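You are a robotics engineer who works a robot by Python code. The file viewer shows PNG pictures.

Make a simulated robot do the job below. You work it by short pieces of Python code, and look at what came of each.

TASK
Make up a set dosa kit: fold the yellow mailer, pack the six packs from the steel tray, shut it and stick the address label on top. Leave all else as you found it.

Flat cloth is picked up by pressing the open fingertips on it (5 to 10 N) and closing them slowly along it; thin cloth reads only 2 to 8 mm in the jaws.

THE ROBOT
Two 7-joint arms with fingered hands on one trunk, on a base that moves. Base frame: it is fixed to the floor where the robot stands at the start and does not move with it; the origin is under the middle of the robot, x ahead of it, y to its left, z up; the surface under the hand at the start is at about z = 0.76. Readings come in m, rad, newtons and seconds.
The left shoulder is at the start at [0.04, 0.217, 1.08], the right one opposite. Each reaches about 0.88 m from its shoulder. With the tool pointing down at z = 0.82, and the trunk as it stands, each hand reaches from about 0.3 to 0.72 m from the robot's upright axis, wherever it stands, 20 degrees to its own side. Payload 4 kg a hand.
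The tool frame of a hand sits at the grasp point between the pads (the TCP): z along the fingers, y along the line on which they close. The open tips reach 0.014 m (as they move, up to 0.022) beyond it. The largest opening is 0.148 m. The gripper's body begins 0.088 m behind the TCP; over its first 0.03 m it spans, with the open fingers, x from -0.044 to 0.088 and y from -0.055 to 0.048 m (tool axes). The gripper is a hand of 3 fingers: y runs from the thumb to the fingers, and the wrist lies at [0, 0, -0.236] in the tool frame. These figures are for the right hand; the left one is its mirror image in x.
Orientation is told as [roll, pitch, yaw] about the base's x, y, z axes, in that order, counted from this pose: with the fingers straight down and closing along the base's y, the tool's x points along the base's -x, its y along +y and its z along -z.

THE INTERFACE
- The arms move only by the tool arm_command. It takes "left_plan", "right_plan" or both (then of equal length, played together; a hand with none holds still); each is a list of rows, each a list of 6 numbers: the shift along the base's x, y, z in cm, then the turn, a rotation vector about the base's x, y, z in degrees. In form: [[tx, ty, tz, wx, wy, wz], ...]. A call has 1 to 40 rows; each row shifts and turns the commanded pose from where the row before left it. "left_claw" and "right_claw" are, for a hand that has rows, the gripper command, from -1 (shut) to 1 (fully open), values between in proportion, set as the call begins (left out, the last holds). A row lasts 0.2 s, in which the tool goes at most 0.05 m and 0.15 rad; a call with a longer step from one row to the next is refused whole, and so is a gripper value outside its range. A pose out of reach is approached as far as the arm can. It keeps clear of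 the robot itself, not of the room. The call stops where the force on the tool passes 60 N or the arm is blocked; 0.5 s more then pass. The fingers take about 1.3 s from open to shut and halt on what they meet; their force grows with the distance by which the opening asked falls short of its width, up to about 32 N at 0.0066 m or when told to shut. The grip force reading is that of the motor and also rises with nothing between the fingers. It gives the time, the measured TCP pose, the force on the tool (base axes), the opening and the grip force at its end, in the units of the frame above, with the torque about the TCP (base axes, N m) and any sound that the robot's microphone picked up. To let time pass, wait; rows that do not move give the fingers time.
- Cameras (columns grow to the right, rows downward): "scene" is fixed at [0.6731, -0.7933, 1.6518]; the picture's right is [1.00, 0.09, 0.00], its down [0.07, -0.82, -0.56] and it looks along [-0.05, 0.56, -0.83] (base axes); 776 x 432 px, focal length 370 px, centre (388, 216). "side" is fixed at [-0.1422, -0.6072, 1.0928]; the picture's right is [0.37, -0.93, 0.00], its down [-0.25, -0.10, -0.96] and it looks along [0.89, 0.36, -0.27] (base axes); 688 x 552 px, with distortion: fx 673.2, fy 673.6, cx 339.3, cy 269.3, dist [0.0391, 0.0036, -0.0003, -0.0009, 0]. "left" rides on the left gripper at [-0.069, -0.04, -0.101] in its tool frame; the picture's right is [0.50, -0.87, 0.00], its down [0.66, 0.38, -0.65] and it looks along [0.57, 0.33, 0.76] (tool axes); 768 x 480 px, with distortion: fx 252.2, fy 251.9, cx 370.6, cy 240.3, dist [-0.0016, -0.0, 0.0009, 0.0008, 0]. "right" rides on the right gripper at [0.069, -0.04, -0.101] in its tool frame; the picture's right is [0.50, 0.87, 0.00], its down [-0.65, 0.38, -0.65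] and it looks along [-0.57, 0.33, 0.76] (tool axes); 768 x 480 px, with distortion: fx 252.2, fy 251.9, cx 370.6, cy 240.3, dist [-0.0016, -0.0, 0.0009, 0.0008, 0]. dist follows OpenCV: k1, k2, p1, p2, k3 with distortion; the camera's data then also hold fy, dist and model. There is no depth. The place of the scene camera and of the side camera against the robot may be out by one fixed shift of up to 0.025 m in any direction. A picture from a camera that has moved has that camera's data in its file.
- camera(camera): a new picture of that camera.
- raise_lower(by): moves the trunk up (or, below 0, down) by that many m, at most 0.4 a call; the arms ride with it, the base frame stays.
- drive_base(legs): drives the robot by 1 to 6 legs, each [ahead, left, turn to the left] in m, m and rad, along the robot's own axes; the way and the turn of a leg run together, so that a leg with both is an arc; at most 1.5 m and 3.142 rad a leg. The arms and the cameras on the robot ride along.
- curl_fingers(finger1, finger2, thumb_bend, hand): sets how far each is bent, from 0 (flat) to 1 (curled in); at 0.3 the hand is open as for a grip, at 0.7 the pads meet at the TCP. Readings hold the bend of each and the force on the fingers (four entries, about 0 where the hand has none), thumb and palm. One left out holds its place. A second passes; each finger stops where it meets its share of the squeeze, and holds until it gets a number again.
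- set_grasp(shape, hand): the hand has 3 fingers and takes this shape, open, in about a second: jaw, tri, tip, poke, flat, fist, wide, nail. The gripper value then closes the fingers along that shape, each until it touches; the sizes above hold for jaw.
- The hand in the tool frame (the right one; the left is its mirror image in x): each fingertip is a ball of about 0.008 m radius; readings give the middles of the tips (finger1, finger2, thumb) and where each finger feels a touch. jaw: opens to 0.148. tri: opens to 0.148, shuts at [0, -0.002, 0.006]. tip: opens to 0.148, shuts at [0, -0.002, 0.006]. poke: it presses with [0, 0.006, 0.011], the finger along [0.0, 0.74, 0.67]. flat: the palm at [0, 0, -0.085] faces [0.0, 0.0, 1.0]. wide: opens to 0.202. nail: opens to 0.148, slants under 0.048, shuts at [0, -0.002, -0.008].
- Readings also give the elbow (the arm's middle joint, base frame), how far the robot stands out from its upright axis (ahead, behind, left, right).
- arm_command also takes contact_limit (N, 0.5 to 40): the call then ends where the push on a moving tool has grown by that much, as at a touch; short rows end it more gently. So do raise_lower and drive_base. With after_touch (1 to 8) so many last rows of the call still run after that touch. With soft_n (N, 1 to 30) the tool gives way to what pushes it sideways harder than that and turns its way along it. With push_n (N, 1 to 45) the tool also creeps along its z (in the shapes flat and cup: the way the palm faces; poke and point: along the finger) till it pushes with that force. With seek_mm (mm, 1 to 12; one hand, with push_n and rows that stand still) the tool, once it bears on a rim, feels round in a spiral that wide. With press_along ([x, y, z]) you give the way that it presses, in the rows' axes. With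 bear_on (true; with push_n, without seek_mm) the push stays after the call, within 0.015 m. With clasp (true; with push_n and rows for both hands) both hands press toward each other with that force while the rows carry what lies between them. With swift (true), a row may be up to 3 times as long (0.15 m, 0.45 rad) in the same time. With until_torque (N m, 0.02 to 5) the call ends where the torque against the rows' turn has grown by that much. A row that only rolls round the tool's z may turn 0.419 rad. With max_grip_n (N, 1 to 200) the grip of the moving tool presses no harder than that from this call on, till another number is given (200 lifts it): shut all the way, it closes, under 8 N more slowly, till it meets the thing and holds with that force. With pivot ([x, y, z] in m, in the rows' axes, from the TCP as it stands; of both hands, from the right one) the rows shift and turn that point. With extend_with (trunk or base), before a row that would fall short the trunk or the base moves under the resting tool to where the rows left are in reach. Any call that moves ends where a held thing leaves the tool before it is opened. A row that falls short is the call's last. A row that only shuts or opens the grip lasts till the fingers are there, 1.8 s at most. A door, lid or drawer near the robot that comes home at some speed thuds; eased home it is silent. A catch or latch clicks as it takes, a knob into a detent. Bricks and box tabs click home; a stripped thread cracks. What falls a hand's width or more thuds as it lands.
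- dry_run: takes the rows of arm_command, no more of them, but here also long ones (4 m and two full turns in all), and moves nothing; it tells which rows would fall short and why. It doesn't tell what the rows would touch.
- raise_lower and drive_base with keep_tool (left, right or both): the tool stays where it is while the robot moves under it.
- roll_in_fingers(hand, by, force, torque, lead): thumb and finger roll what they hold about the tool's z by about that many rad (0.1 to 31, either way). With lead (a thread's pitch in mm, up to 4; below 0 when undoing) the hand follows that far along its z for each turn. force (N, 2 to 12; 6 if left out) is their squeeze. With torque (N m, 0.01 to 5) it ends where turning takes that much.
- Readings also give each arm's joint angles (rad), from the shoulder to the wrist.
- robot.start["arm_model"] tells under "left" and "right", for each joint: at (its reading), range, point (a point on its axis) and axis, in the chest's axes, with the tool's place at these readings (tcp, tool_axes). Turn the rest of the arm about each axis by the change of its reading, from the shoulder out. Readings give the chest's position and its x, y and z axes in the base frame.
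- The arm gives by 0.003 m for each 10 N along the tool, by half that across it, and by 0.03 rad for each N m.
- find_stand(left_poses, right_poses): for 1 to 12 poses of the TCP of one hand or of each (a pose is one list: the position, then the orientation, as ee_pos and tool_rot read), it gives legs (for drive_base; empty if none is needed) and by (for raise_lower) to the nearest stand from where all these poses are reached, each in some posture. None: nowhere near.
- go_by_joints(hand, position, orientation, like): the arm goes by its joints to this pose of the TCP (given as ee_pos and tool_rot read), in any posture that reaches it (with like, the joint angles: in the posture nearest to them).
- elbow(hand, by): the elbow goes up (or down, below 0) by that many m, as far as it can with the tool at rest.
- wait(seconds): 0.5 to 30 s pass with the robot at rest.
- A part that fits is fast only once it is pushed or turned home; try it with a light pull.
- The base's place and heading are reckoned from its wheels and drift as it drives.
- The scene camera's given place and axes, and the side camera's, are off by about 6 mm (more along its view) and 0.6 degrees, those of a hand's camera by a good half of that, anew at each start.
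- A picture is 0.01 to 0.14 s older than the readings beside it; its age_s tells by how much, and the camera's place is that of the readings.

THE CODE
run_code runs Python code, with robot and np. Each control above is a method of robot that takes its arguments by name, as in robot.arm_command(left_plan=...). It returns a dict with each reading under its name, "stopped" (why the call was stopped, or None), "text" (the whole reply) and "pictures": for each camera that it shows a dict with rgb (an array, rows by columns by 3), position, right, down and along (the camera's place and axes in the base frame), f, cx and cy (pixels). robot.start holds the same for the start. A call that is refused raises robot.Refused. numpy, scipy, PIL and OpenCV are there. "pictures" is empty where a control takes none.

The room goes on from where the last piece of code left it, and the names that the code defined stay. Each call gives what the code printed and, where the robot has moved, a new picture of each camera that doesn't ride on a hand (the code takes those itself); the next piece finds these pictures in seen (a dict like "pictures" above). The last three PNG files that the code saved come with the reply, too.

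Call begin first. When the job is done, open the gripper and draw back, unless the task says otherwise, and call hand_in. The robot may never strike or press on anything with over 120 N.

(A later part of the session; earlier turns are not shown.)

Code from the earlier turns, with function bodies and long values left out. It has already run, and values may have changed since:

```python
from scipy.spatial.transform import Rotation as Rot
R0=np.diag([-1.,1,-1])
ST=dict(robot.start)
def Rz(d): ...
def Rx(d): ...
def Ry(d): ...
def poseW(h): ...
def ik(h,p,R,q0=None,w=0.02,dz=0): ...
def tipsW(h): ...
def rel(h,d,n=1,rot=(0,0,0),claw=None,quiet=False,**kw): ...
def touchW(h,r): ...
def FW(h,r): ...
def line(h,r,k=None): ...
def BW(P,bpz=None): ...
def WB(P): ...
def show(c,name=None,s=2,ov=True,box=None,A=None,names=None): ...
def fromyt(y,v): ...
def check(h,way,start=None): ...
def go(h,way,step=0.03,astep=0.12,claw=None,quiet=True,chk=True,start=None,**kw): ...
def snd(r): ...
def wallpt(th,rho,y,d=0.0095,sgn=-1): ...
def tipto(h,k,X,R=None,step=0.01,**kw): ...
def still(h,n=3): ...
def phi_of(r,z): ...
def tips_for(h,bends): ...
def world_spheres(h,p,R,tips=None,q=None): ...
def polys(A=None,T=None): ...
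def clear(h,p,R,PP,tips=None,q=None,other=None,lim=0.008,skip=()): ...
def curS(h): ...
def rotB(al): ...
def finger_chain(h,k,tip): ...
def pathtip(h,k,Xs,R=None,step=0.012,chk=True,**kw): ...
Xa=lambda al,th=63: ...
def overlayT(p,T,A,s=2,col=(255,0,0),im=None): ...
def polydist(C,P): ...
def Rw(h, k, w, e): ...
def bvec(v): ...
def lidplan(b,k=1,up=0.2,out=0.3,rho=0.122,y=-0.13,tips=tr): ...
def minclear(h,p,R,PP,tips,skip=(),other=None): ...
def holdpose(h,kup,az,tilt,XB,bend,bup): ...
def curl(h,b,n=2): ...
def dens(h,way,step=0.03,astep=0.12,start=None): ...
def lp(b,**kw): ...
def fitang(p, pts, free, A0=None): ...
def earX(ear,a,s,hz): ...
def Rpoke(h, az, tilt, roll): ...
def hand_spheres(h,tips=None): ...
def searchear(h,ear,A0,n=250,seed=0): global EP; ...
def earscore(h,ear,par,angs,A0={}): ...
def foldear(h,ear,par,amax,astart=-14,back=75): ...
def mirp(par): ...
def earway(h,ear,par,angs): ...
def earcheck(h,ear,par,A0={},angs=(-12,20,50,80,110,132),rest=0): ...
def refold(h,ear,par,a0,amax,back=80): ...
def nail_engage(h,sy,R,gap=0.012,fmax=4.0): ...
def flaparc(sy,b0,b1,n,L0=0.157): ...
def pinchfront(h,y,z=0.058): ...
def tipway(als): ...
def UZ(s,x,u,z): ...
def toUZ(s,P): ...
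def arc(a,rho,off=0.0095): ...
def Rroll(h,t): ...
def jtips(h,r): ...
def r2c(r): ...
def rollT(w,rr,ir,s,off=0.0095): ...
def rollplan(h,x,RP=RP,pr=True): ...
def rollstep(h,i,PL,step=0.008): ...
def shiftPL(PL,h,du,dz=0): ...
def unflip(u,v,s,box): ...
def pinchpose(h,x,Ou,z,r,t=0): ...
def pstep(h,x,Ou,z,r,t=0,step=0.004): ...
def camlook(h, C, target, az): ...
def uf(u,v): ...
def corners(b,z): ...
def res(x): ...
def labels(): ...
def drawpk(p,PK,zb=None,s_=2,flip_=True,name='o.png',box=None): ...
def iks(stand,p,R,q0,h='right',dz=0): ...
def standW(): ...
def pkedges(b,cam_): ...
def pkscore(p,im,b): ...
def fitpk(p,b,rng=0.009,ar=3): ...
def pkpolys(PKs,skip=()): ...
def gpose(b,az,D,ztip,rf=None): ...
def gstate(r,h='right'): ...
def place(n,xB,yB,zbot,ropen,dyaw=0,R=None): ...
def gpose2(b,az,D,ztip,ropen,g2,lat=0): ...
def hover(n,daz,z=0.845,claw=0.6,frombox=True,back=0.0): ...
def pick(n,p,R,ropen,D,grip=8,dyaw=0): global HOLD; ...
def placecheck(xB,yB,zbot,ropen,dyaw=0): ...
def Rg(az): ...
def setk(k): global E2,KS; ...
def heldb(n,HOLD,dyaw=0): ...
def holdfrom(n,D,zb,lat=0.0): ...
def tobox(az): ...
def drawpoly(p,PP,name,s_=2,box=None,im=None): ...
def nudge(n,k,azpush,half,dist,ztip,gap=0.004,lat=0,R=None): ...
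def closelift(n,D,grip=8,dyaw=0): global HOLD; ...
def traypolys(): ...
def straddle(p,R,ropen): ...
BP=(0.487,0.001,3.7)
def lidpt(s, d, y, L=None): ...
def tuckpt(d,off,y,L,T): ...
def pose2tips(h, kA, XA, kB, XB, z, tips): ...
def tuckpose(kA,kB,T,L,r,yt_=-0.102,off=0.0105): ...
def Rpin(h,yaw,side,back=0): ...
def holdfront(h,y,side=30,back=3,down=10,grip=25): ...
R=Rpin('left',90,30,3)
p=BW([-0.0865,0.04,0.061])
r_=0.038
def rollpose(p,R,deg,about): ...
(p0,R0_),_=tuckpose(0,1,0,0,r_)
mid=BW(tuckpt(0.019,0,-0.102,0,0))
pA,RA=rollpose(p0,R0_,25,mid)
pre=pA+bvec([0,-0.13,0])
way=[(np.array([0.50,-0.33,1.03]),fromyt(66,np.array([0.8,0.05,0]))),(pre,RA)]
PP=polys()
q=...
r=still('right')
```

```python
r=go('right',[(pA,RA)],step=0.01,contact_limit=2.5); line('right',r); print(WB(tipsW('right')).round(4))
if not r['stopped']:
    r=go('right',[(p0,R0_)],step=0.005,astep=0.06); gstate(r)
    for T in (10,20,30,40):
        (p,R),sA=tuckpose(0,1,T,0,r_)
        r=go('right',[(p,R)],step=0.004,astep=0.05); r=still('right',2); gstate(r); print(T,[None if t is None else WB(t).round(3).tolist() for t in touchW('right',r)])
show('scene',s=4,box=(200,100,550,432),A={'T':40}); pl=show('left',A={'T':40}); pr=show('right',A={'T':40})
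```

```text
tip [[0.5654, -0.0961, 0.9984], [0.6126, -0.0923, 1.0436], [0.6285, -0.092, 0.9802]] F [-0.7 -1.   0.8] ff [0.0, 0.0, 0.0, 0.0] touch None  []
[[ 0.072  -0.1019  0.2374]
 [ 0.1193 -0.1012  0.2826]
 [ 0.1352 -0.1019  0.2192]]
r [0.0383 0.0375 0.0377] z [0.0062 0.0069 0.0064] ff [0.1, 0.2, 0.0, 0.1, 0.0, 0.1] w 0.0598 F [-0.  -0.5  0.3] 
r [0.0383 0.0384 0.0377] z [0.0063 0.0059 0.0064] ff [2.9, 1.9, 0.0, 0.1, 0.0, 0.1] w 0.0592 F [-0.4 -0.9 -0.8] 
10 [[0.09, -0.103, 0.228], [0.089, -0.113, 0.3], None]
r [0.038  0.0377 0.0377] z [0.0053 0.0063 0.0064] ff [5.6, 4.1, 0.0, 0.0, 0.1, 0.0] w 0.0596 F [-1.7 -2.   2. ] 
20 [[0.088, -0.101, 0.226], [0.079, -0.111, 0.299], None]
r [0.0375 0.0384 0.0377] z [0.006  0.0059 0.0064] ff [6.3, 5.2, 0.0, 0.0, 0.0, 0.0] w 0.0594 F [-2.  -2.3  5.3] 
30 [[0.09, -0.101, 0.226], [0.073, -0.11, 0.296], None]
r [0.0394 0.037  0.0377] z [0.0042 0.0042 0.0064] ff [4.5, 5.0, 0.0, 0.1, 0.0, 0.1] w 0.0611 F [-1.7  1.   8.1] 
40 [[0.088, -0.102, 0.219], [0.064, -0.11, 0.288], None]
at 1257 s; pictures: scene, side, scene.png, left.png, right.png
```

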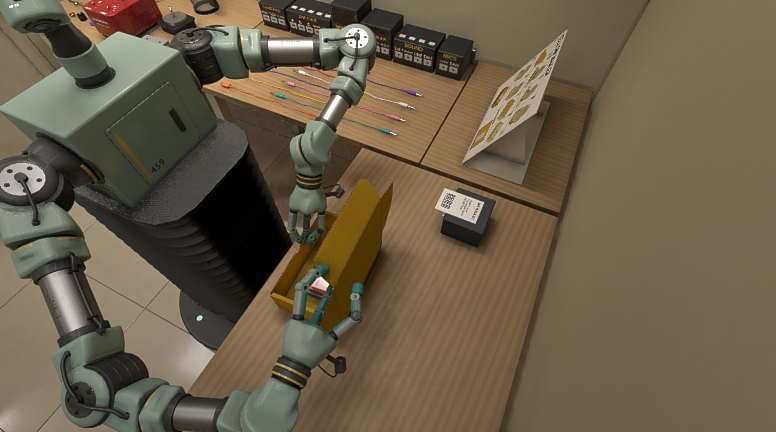

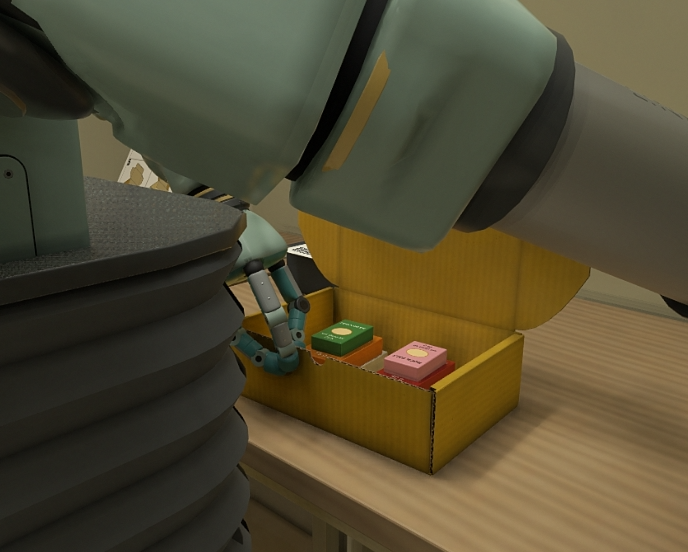

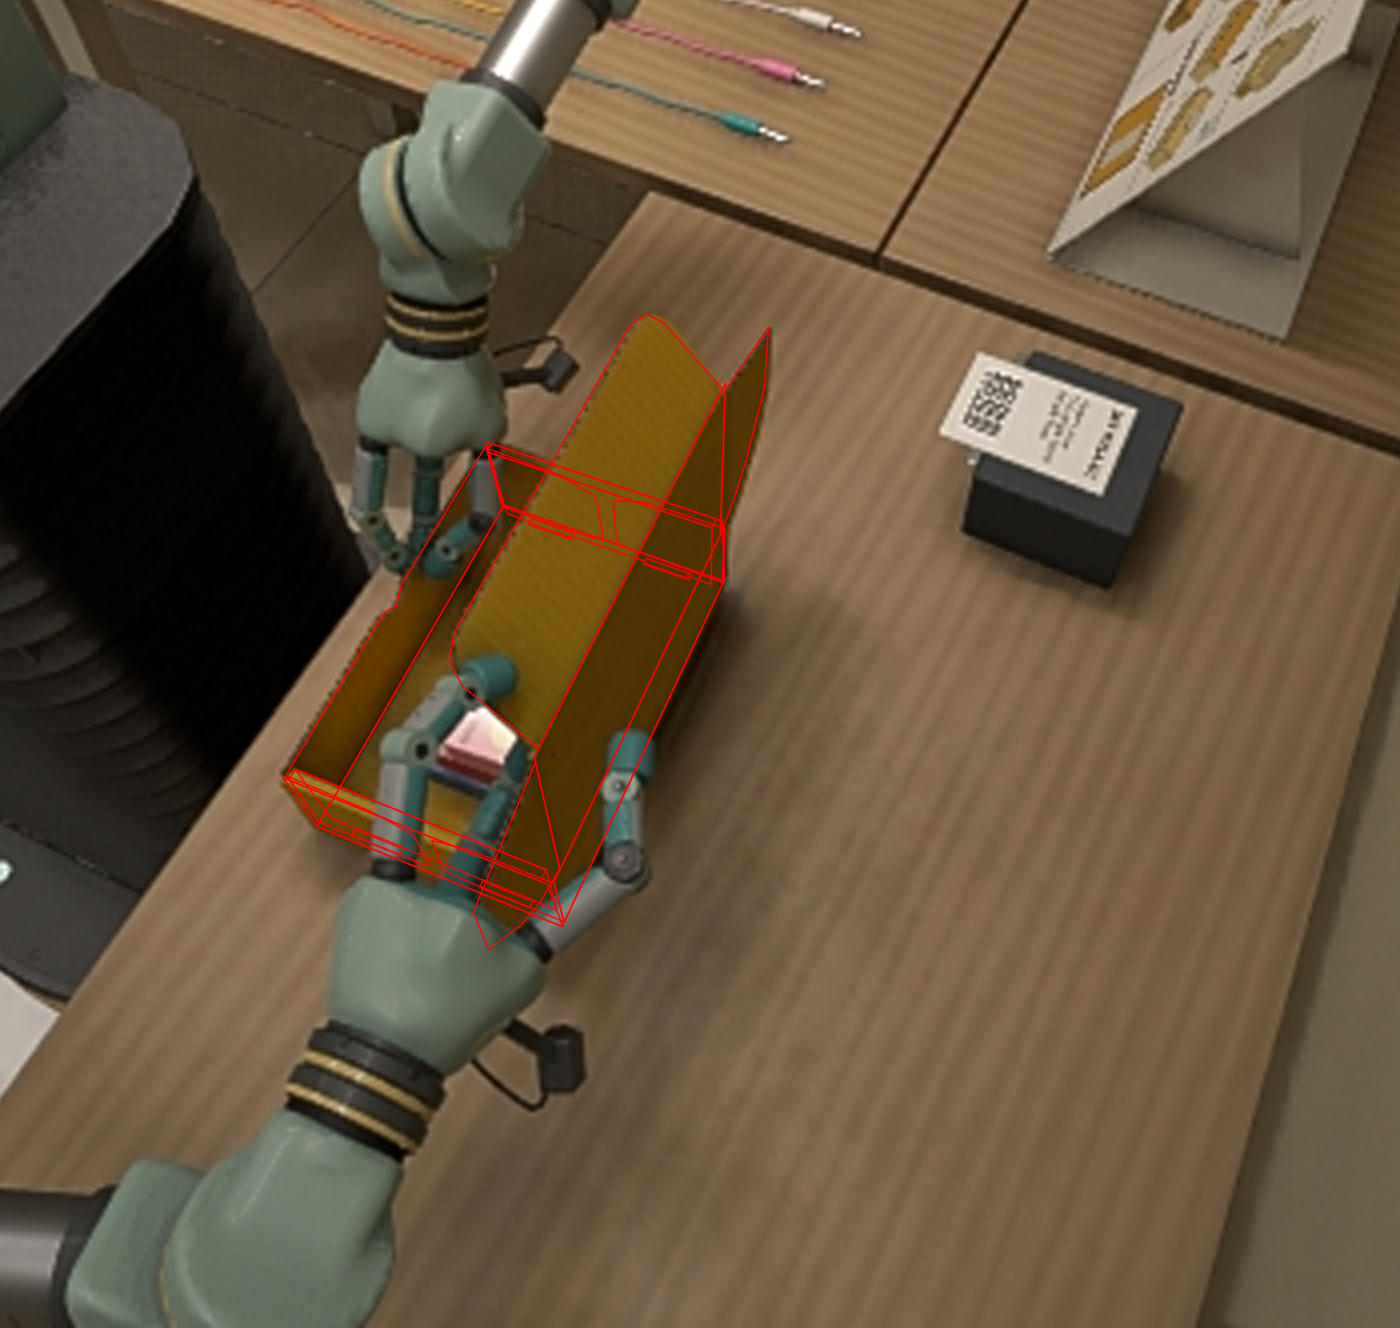

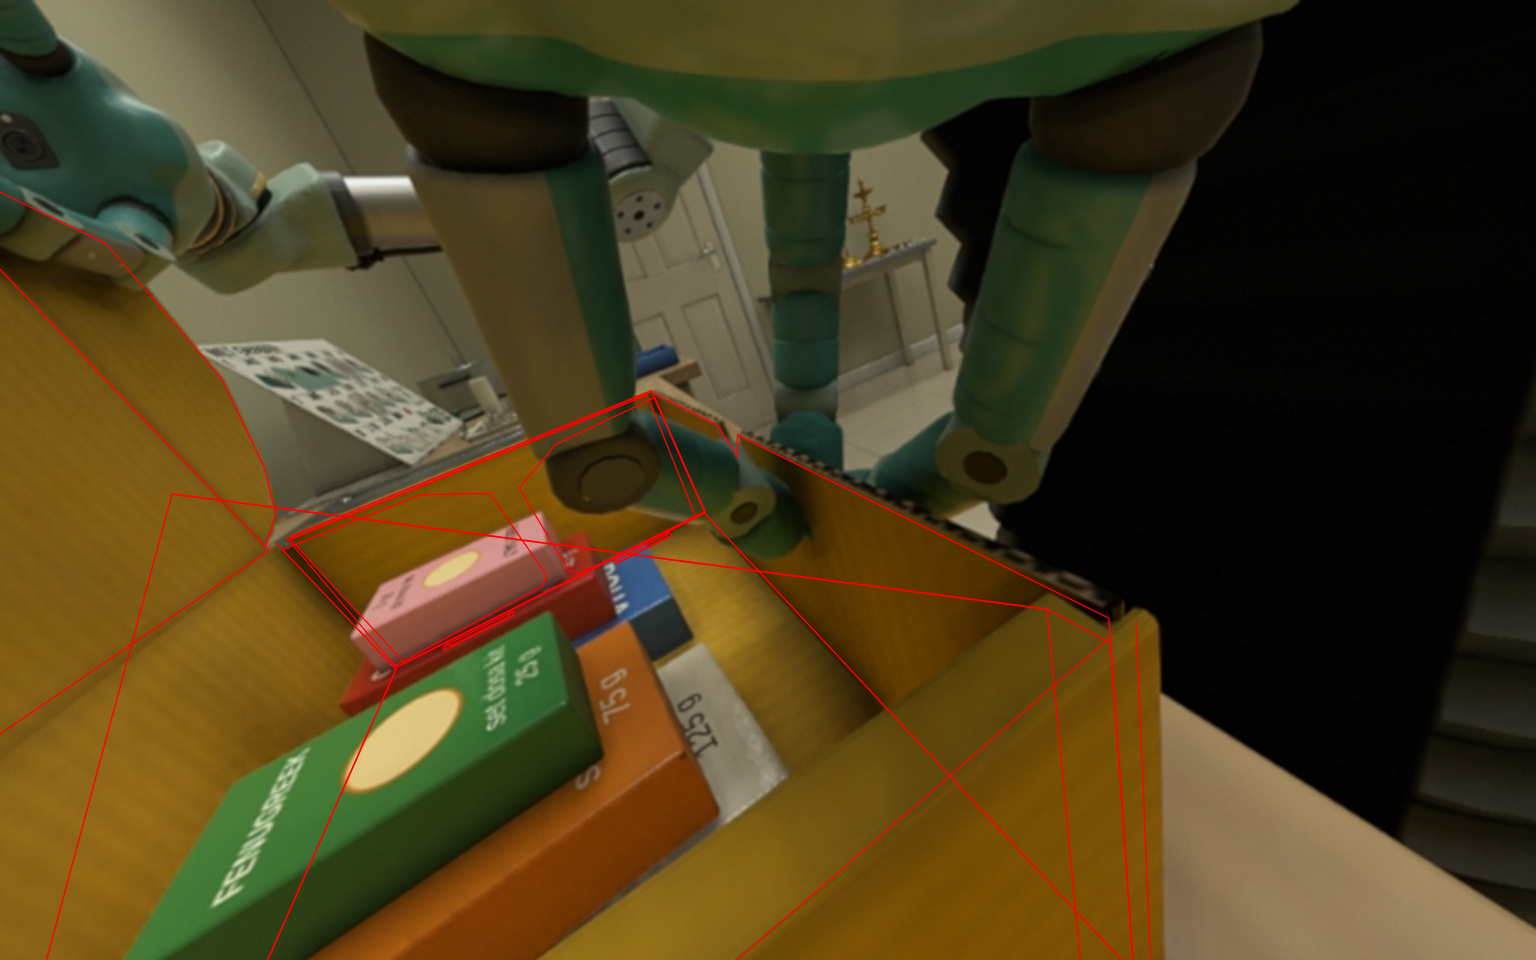

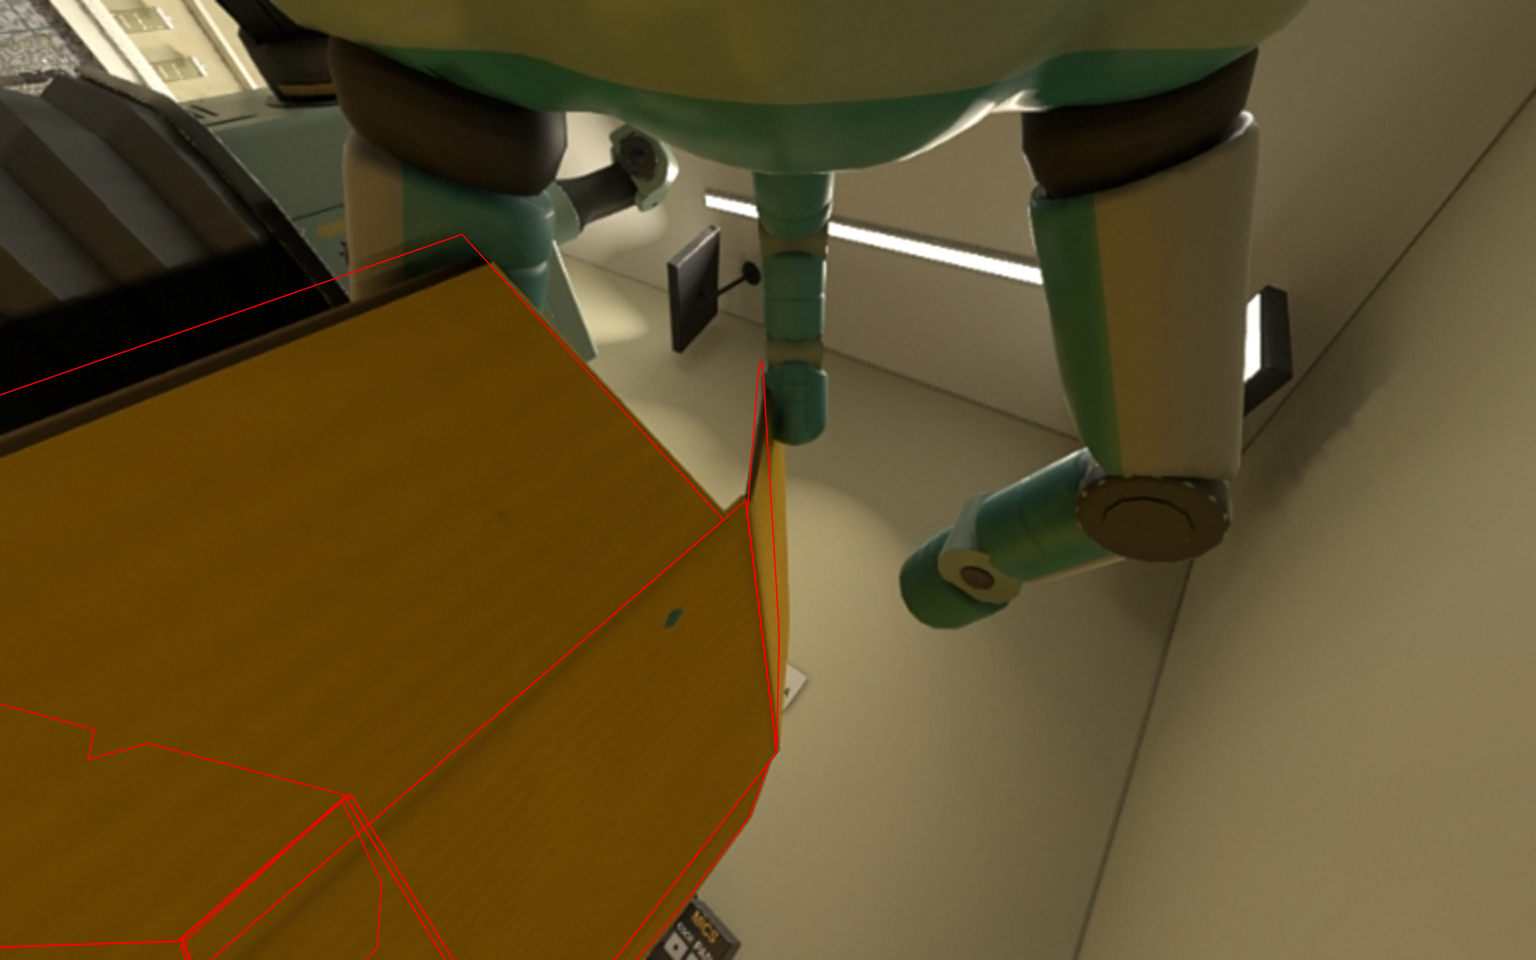

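```python
for T in (50,60,70,80,90,98):
    (p,R),sA=tuckpose(0,1,T,0,r_)
    r=go('right',[(p,R)],step=0.004,astep=0.05); r=still('right',2); gstate(r); print(T,[None if t is None else WB(t).round(3).tolist() for t in touchW('right',r)])
    if np.linalg.norm(FW('right',r))>20: break
show('scene',s=4,box=(200,100,550,432),A={'T':T}); show('side',A={'T':T}); pr=show('right',A={'T':T})
```

```text
r [0.0389 0.038  0.0377] z [0.006  0.0067 0.0064] ff [4.3, 5.2, 0.1, 0.0, 0.1, 0.0] w 0.0598 F [-1.7  0.9  8.2] 
50 [[0.092, -0.102, 0.216], [0.062, -0.109, 0.28], None]
r [0.0376 0.038  0.0377] z [0.0061 0.0067 0.0064] ff [3.3, 5.5, 0.1, 0.0, 0.0, 0.0] w 0.0595 F [-1.8  0.2  7.7] 
60 [[0.087, -0.102, 0.21], [0.055, -0.106, 0.271], None]
r [0.0396 0.0383 0.0377] z [0.006  0.0062 0.0064] ff [3.1, 5.6, 0.0, 0.1, 0.0, 0.0] w 0.06 F [-2.1 -0.2  7.8] 
70 [[0.09, -0.103, 0.205], [0.057, -0.102, 0.263], None]
r [0.0392 0.0383 0.0377] z [0.0061 0.0062 0.0064] ff [3.1, 5.3, 0.0, 0.0, 0.1, 0.0] w 0.0599 F [-1.8 -0.7  7.2] 
80 [[0.09, -0.118, 0.188], [0.053, -0.102, 0.257], None]
r [0.0394 0.0383 0.0377] z [0.0068 0.0062 0.0064] ff [2.3, 5.0, 0.0, 0.0, 0.0, 0.1] w 0.0592 F [-1.6 -1.4  6.6] 
90 [[0.089, -0.118, 0.179], [0.053, -0.102, 0.247], None]
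r [0.0386 0.0384 0.0377] z [0.0072 0.0044 0.0064] ff [2.2, 4.6, 0.0, 0.1, 0.0, 0.1] w 0.0604 F [-1.3  0.2  6.1] 
98 [[0.089, -0.118, 0.173], [0.053, -0.102, 0.241], None]
at 1271 s; pictures: scene, side, scene.png, side.png, right.png
```

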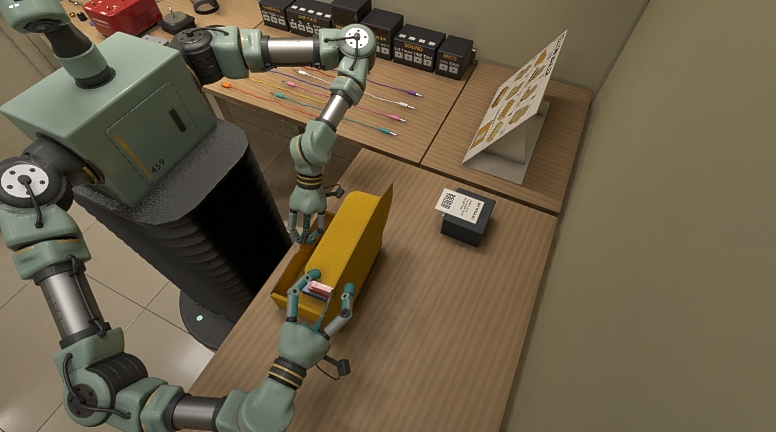

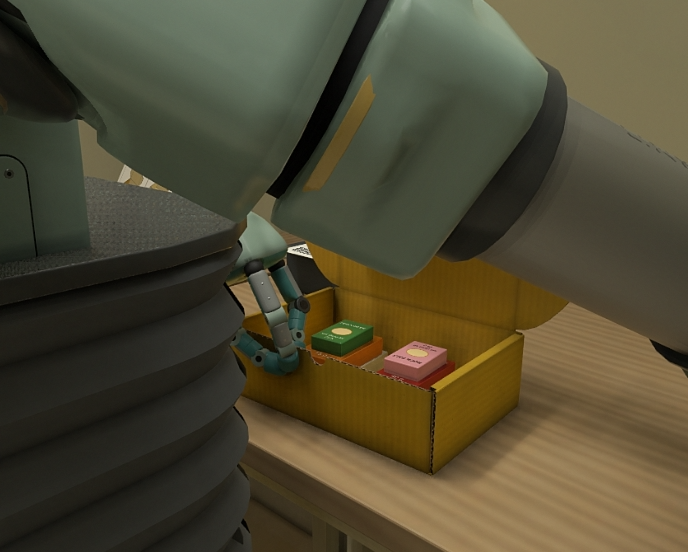

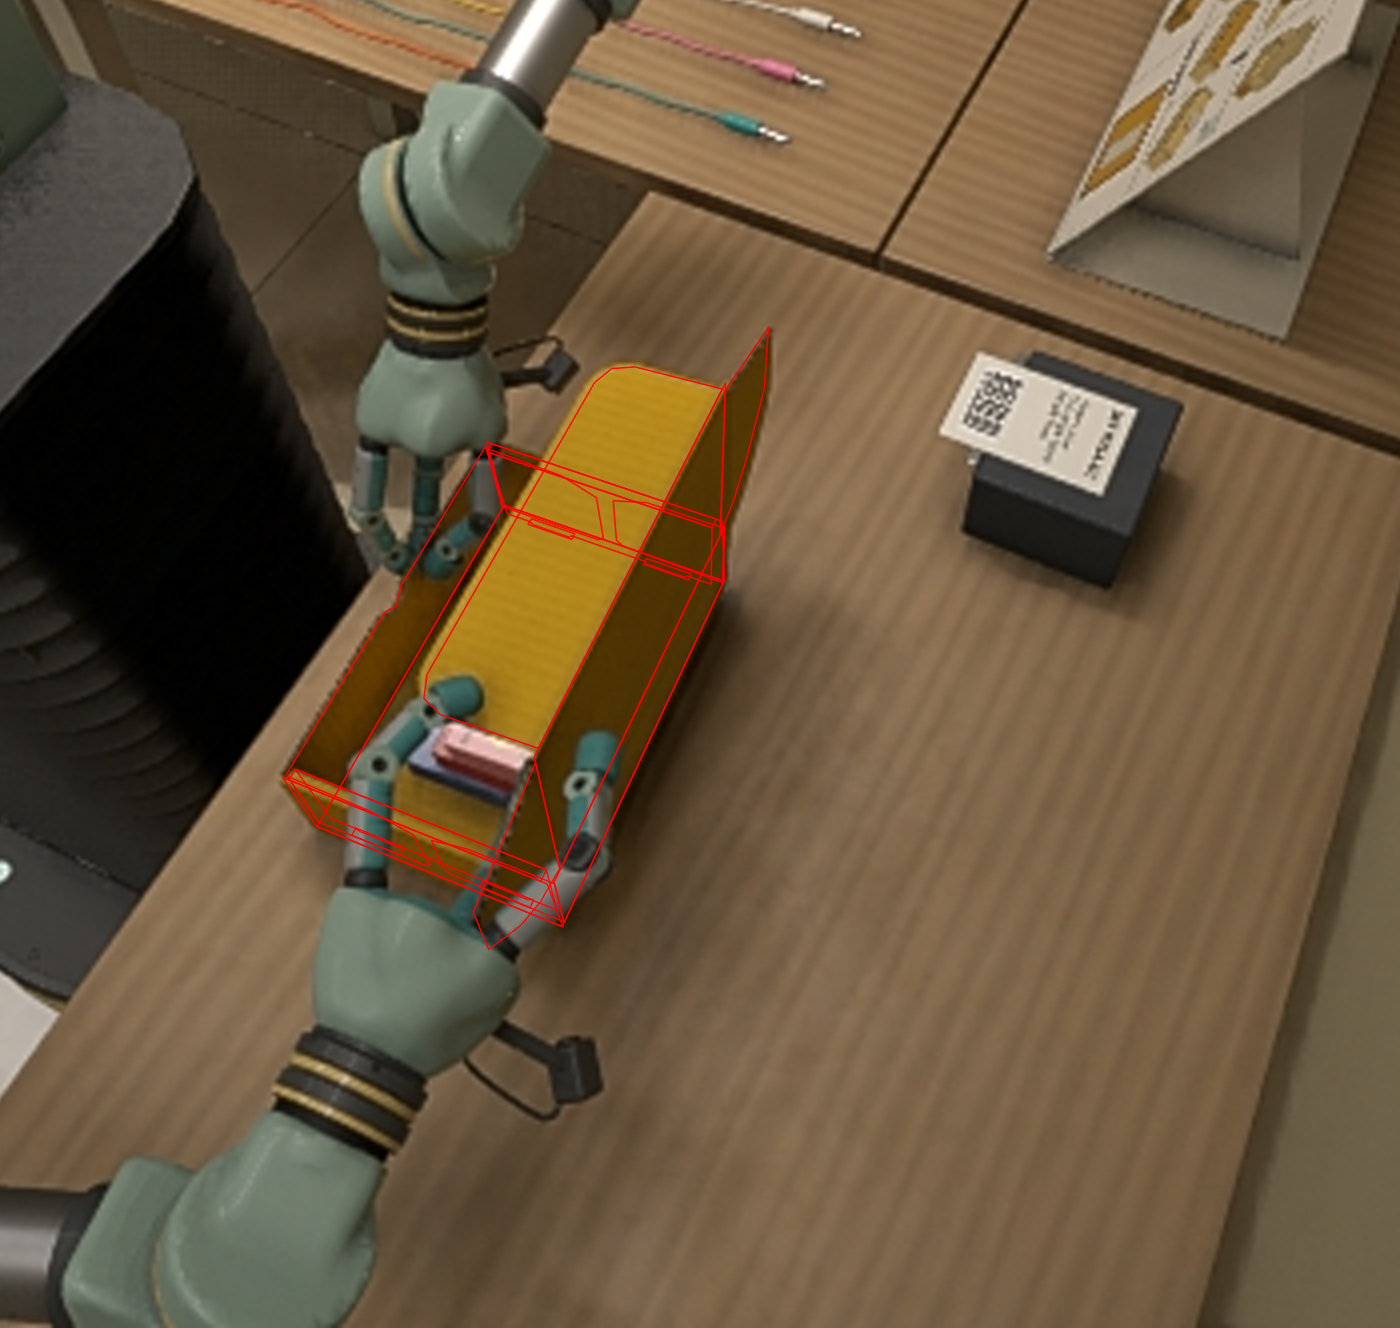

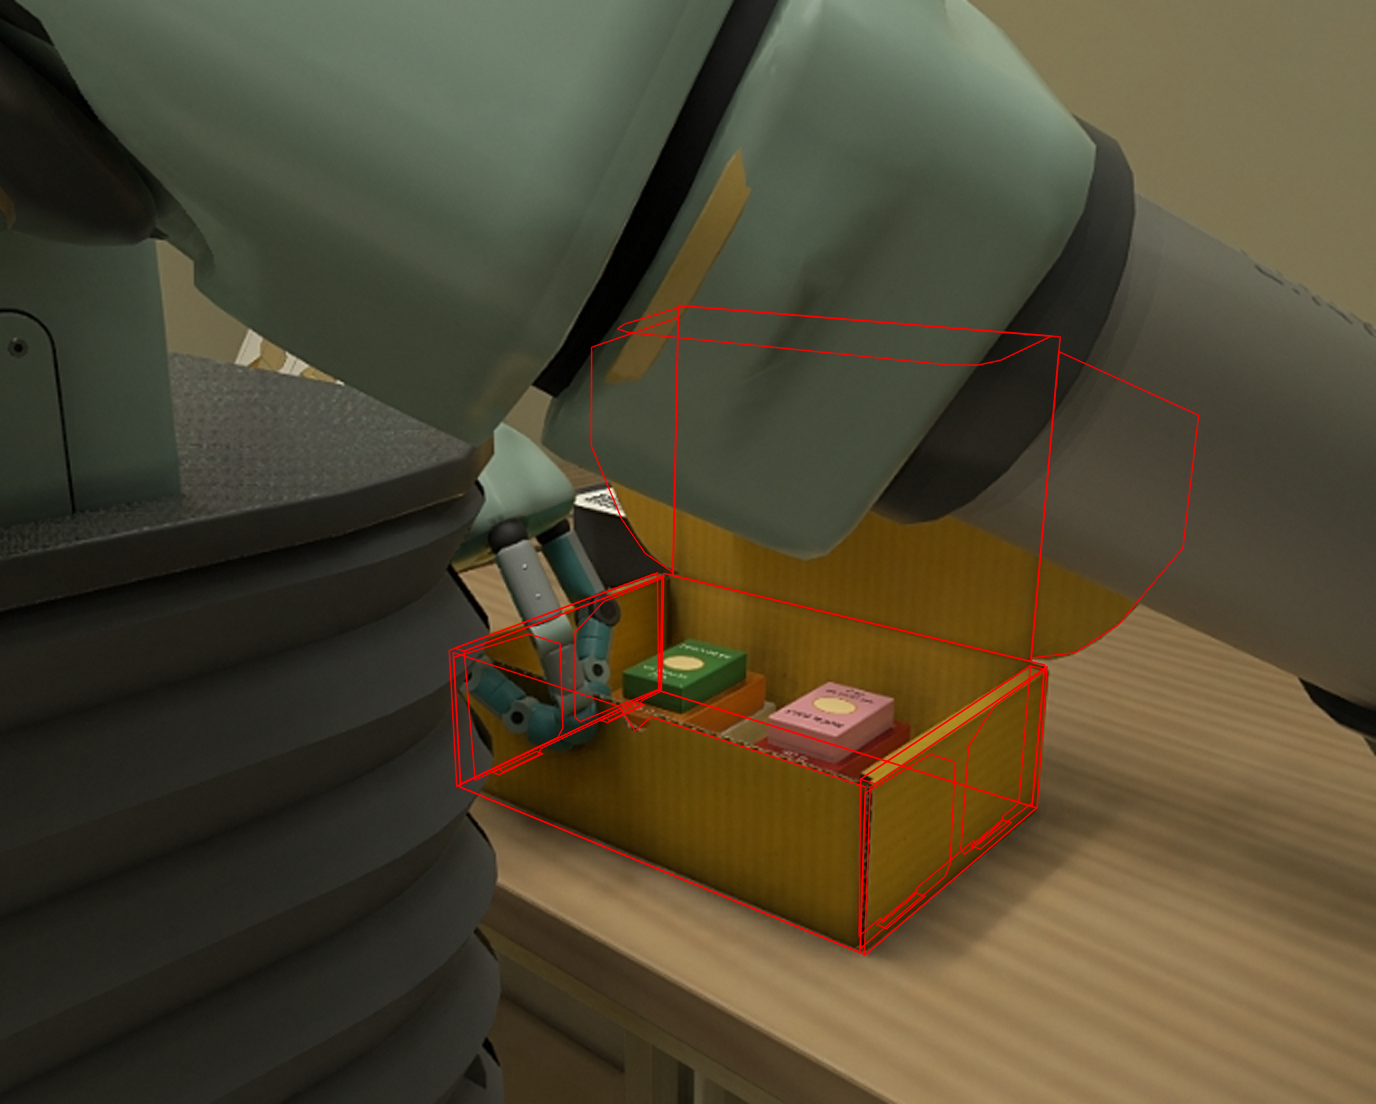

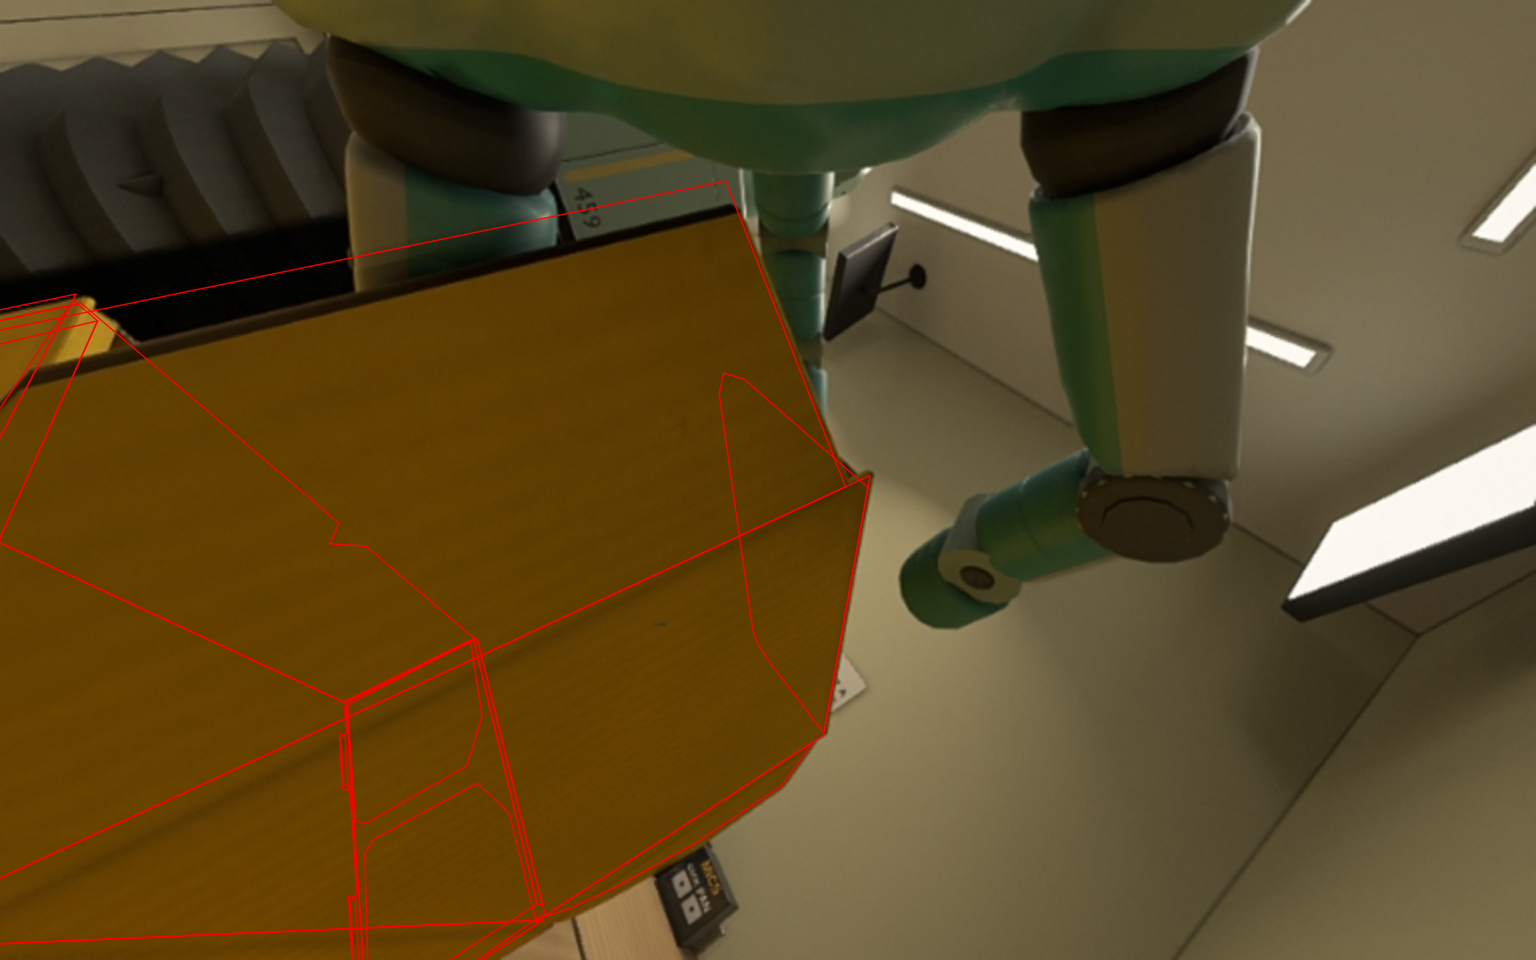

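```python
for T in (85,70,55,42):
    (p,R),sA=tuckpose(0,1,T,0,r_)
    r=go('right',[(p,R)],step=0.005,astep=0.07); gstate(r)
p,R=poseW('right')
r=go('right',[(p+bvec([-0.006,0,0]),R),(p+bvec([-0.006,-0.13,0]),R)],step=0.012); gstate(r)
show('scene',s=4,box=(200,100,550,432),A={'T':63}); show('side',A={'T':63}); pr=show('right',A={'T':63})
```

```text
r [0.0384 0.0368 0.0377] z [0.0052 0.007  0.0064] ff [1.4, 2.1, 0.0, 0.0, 0.0, 0.1] w 0.0599 F [-1.2  0.9  1.9] 
r [0.0368 0.0376 0.0377] z [0.0057 0.0045 0.0064] ff [0.1, 0.1, 0.1, 0.0, 0.0, 0.1] w 0.0594 F [ 0.2 -0.2  0.4] 
r [0.0378 0.038  0.0377] z [0.007  0.0053 0.0064] ff [0.0, 0.0, 0.0, 0.0, 0.0, 0.0] w 0.0601 F [-0.2 -0.1  0.1] 
r [0.0378 0.038  0.0377] z [0.007  0.0053 0.0064] ff [0.1, 0.1, 0.1, 0.1, 0.1, 0.0] w 0.0601 F [ 0.4 -0.   0.9] 
r [0.0378 0.038  0.0377] z [0.007  0.0053 0.0064] ff [0.0, 0.0, 0.1, 0.1, 0.0, 0.1] w 0.0601 F [-0.3 -0.2  0.6]
at 1280 s; pictures: scene, side, scene.png, side.png, right.png
```

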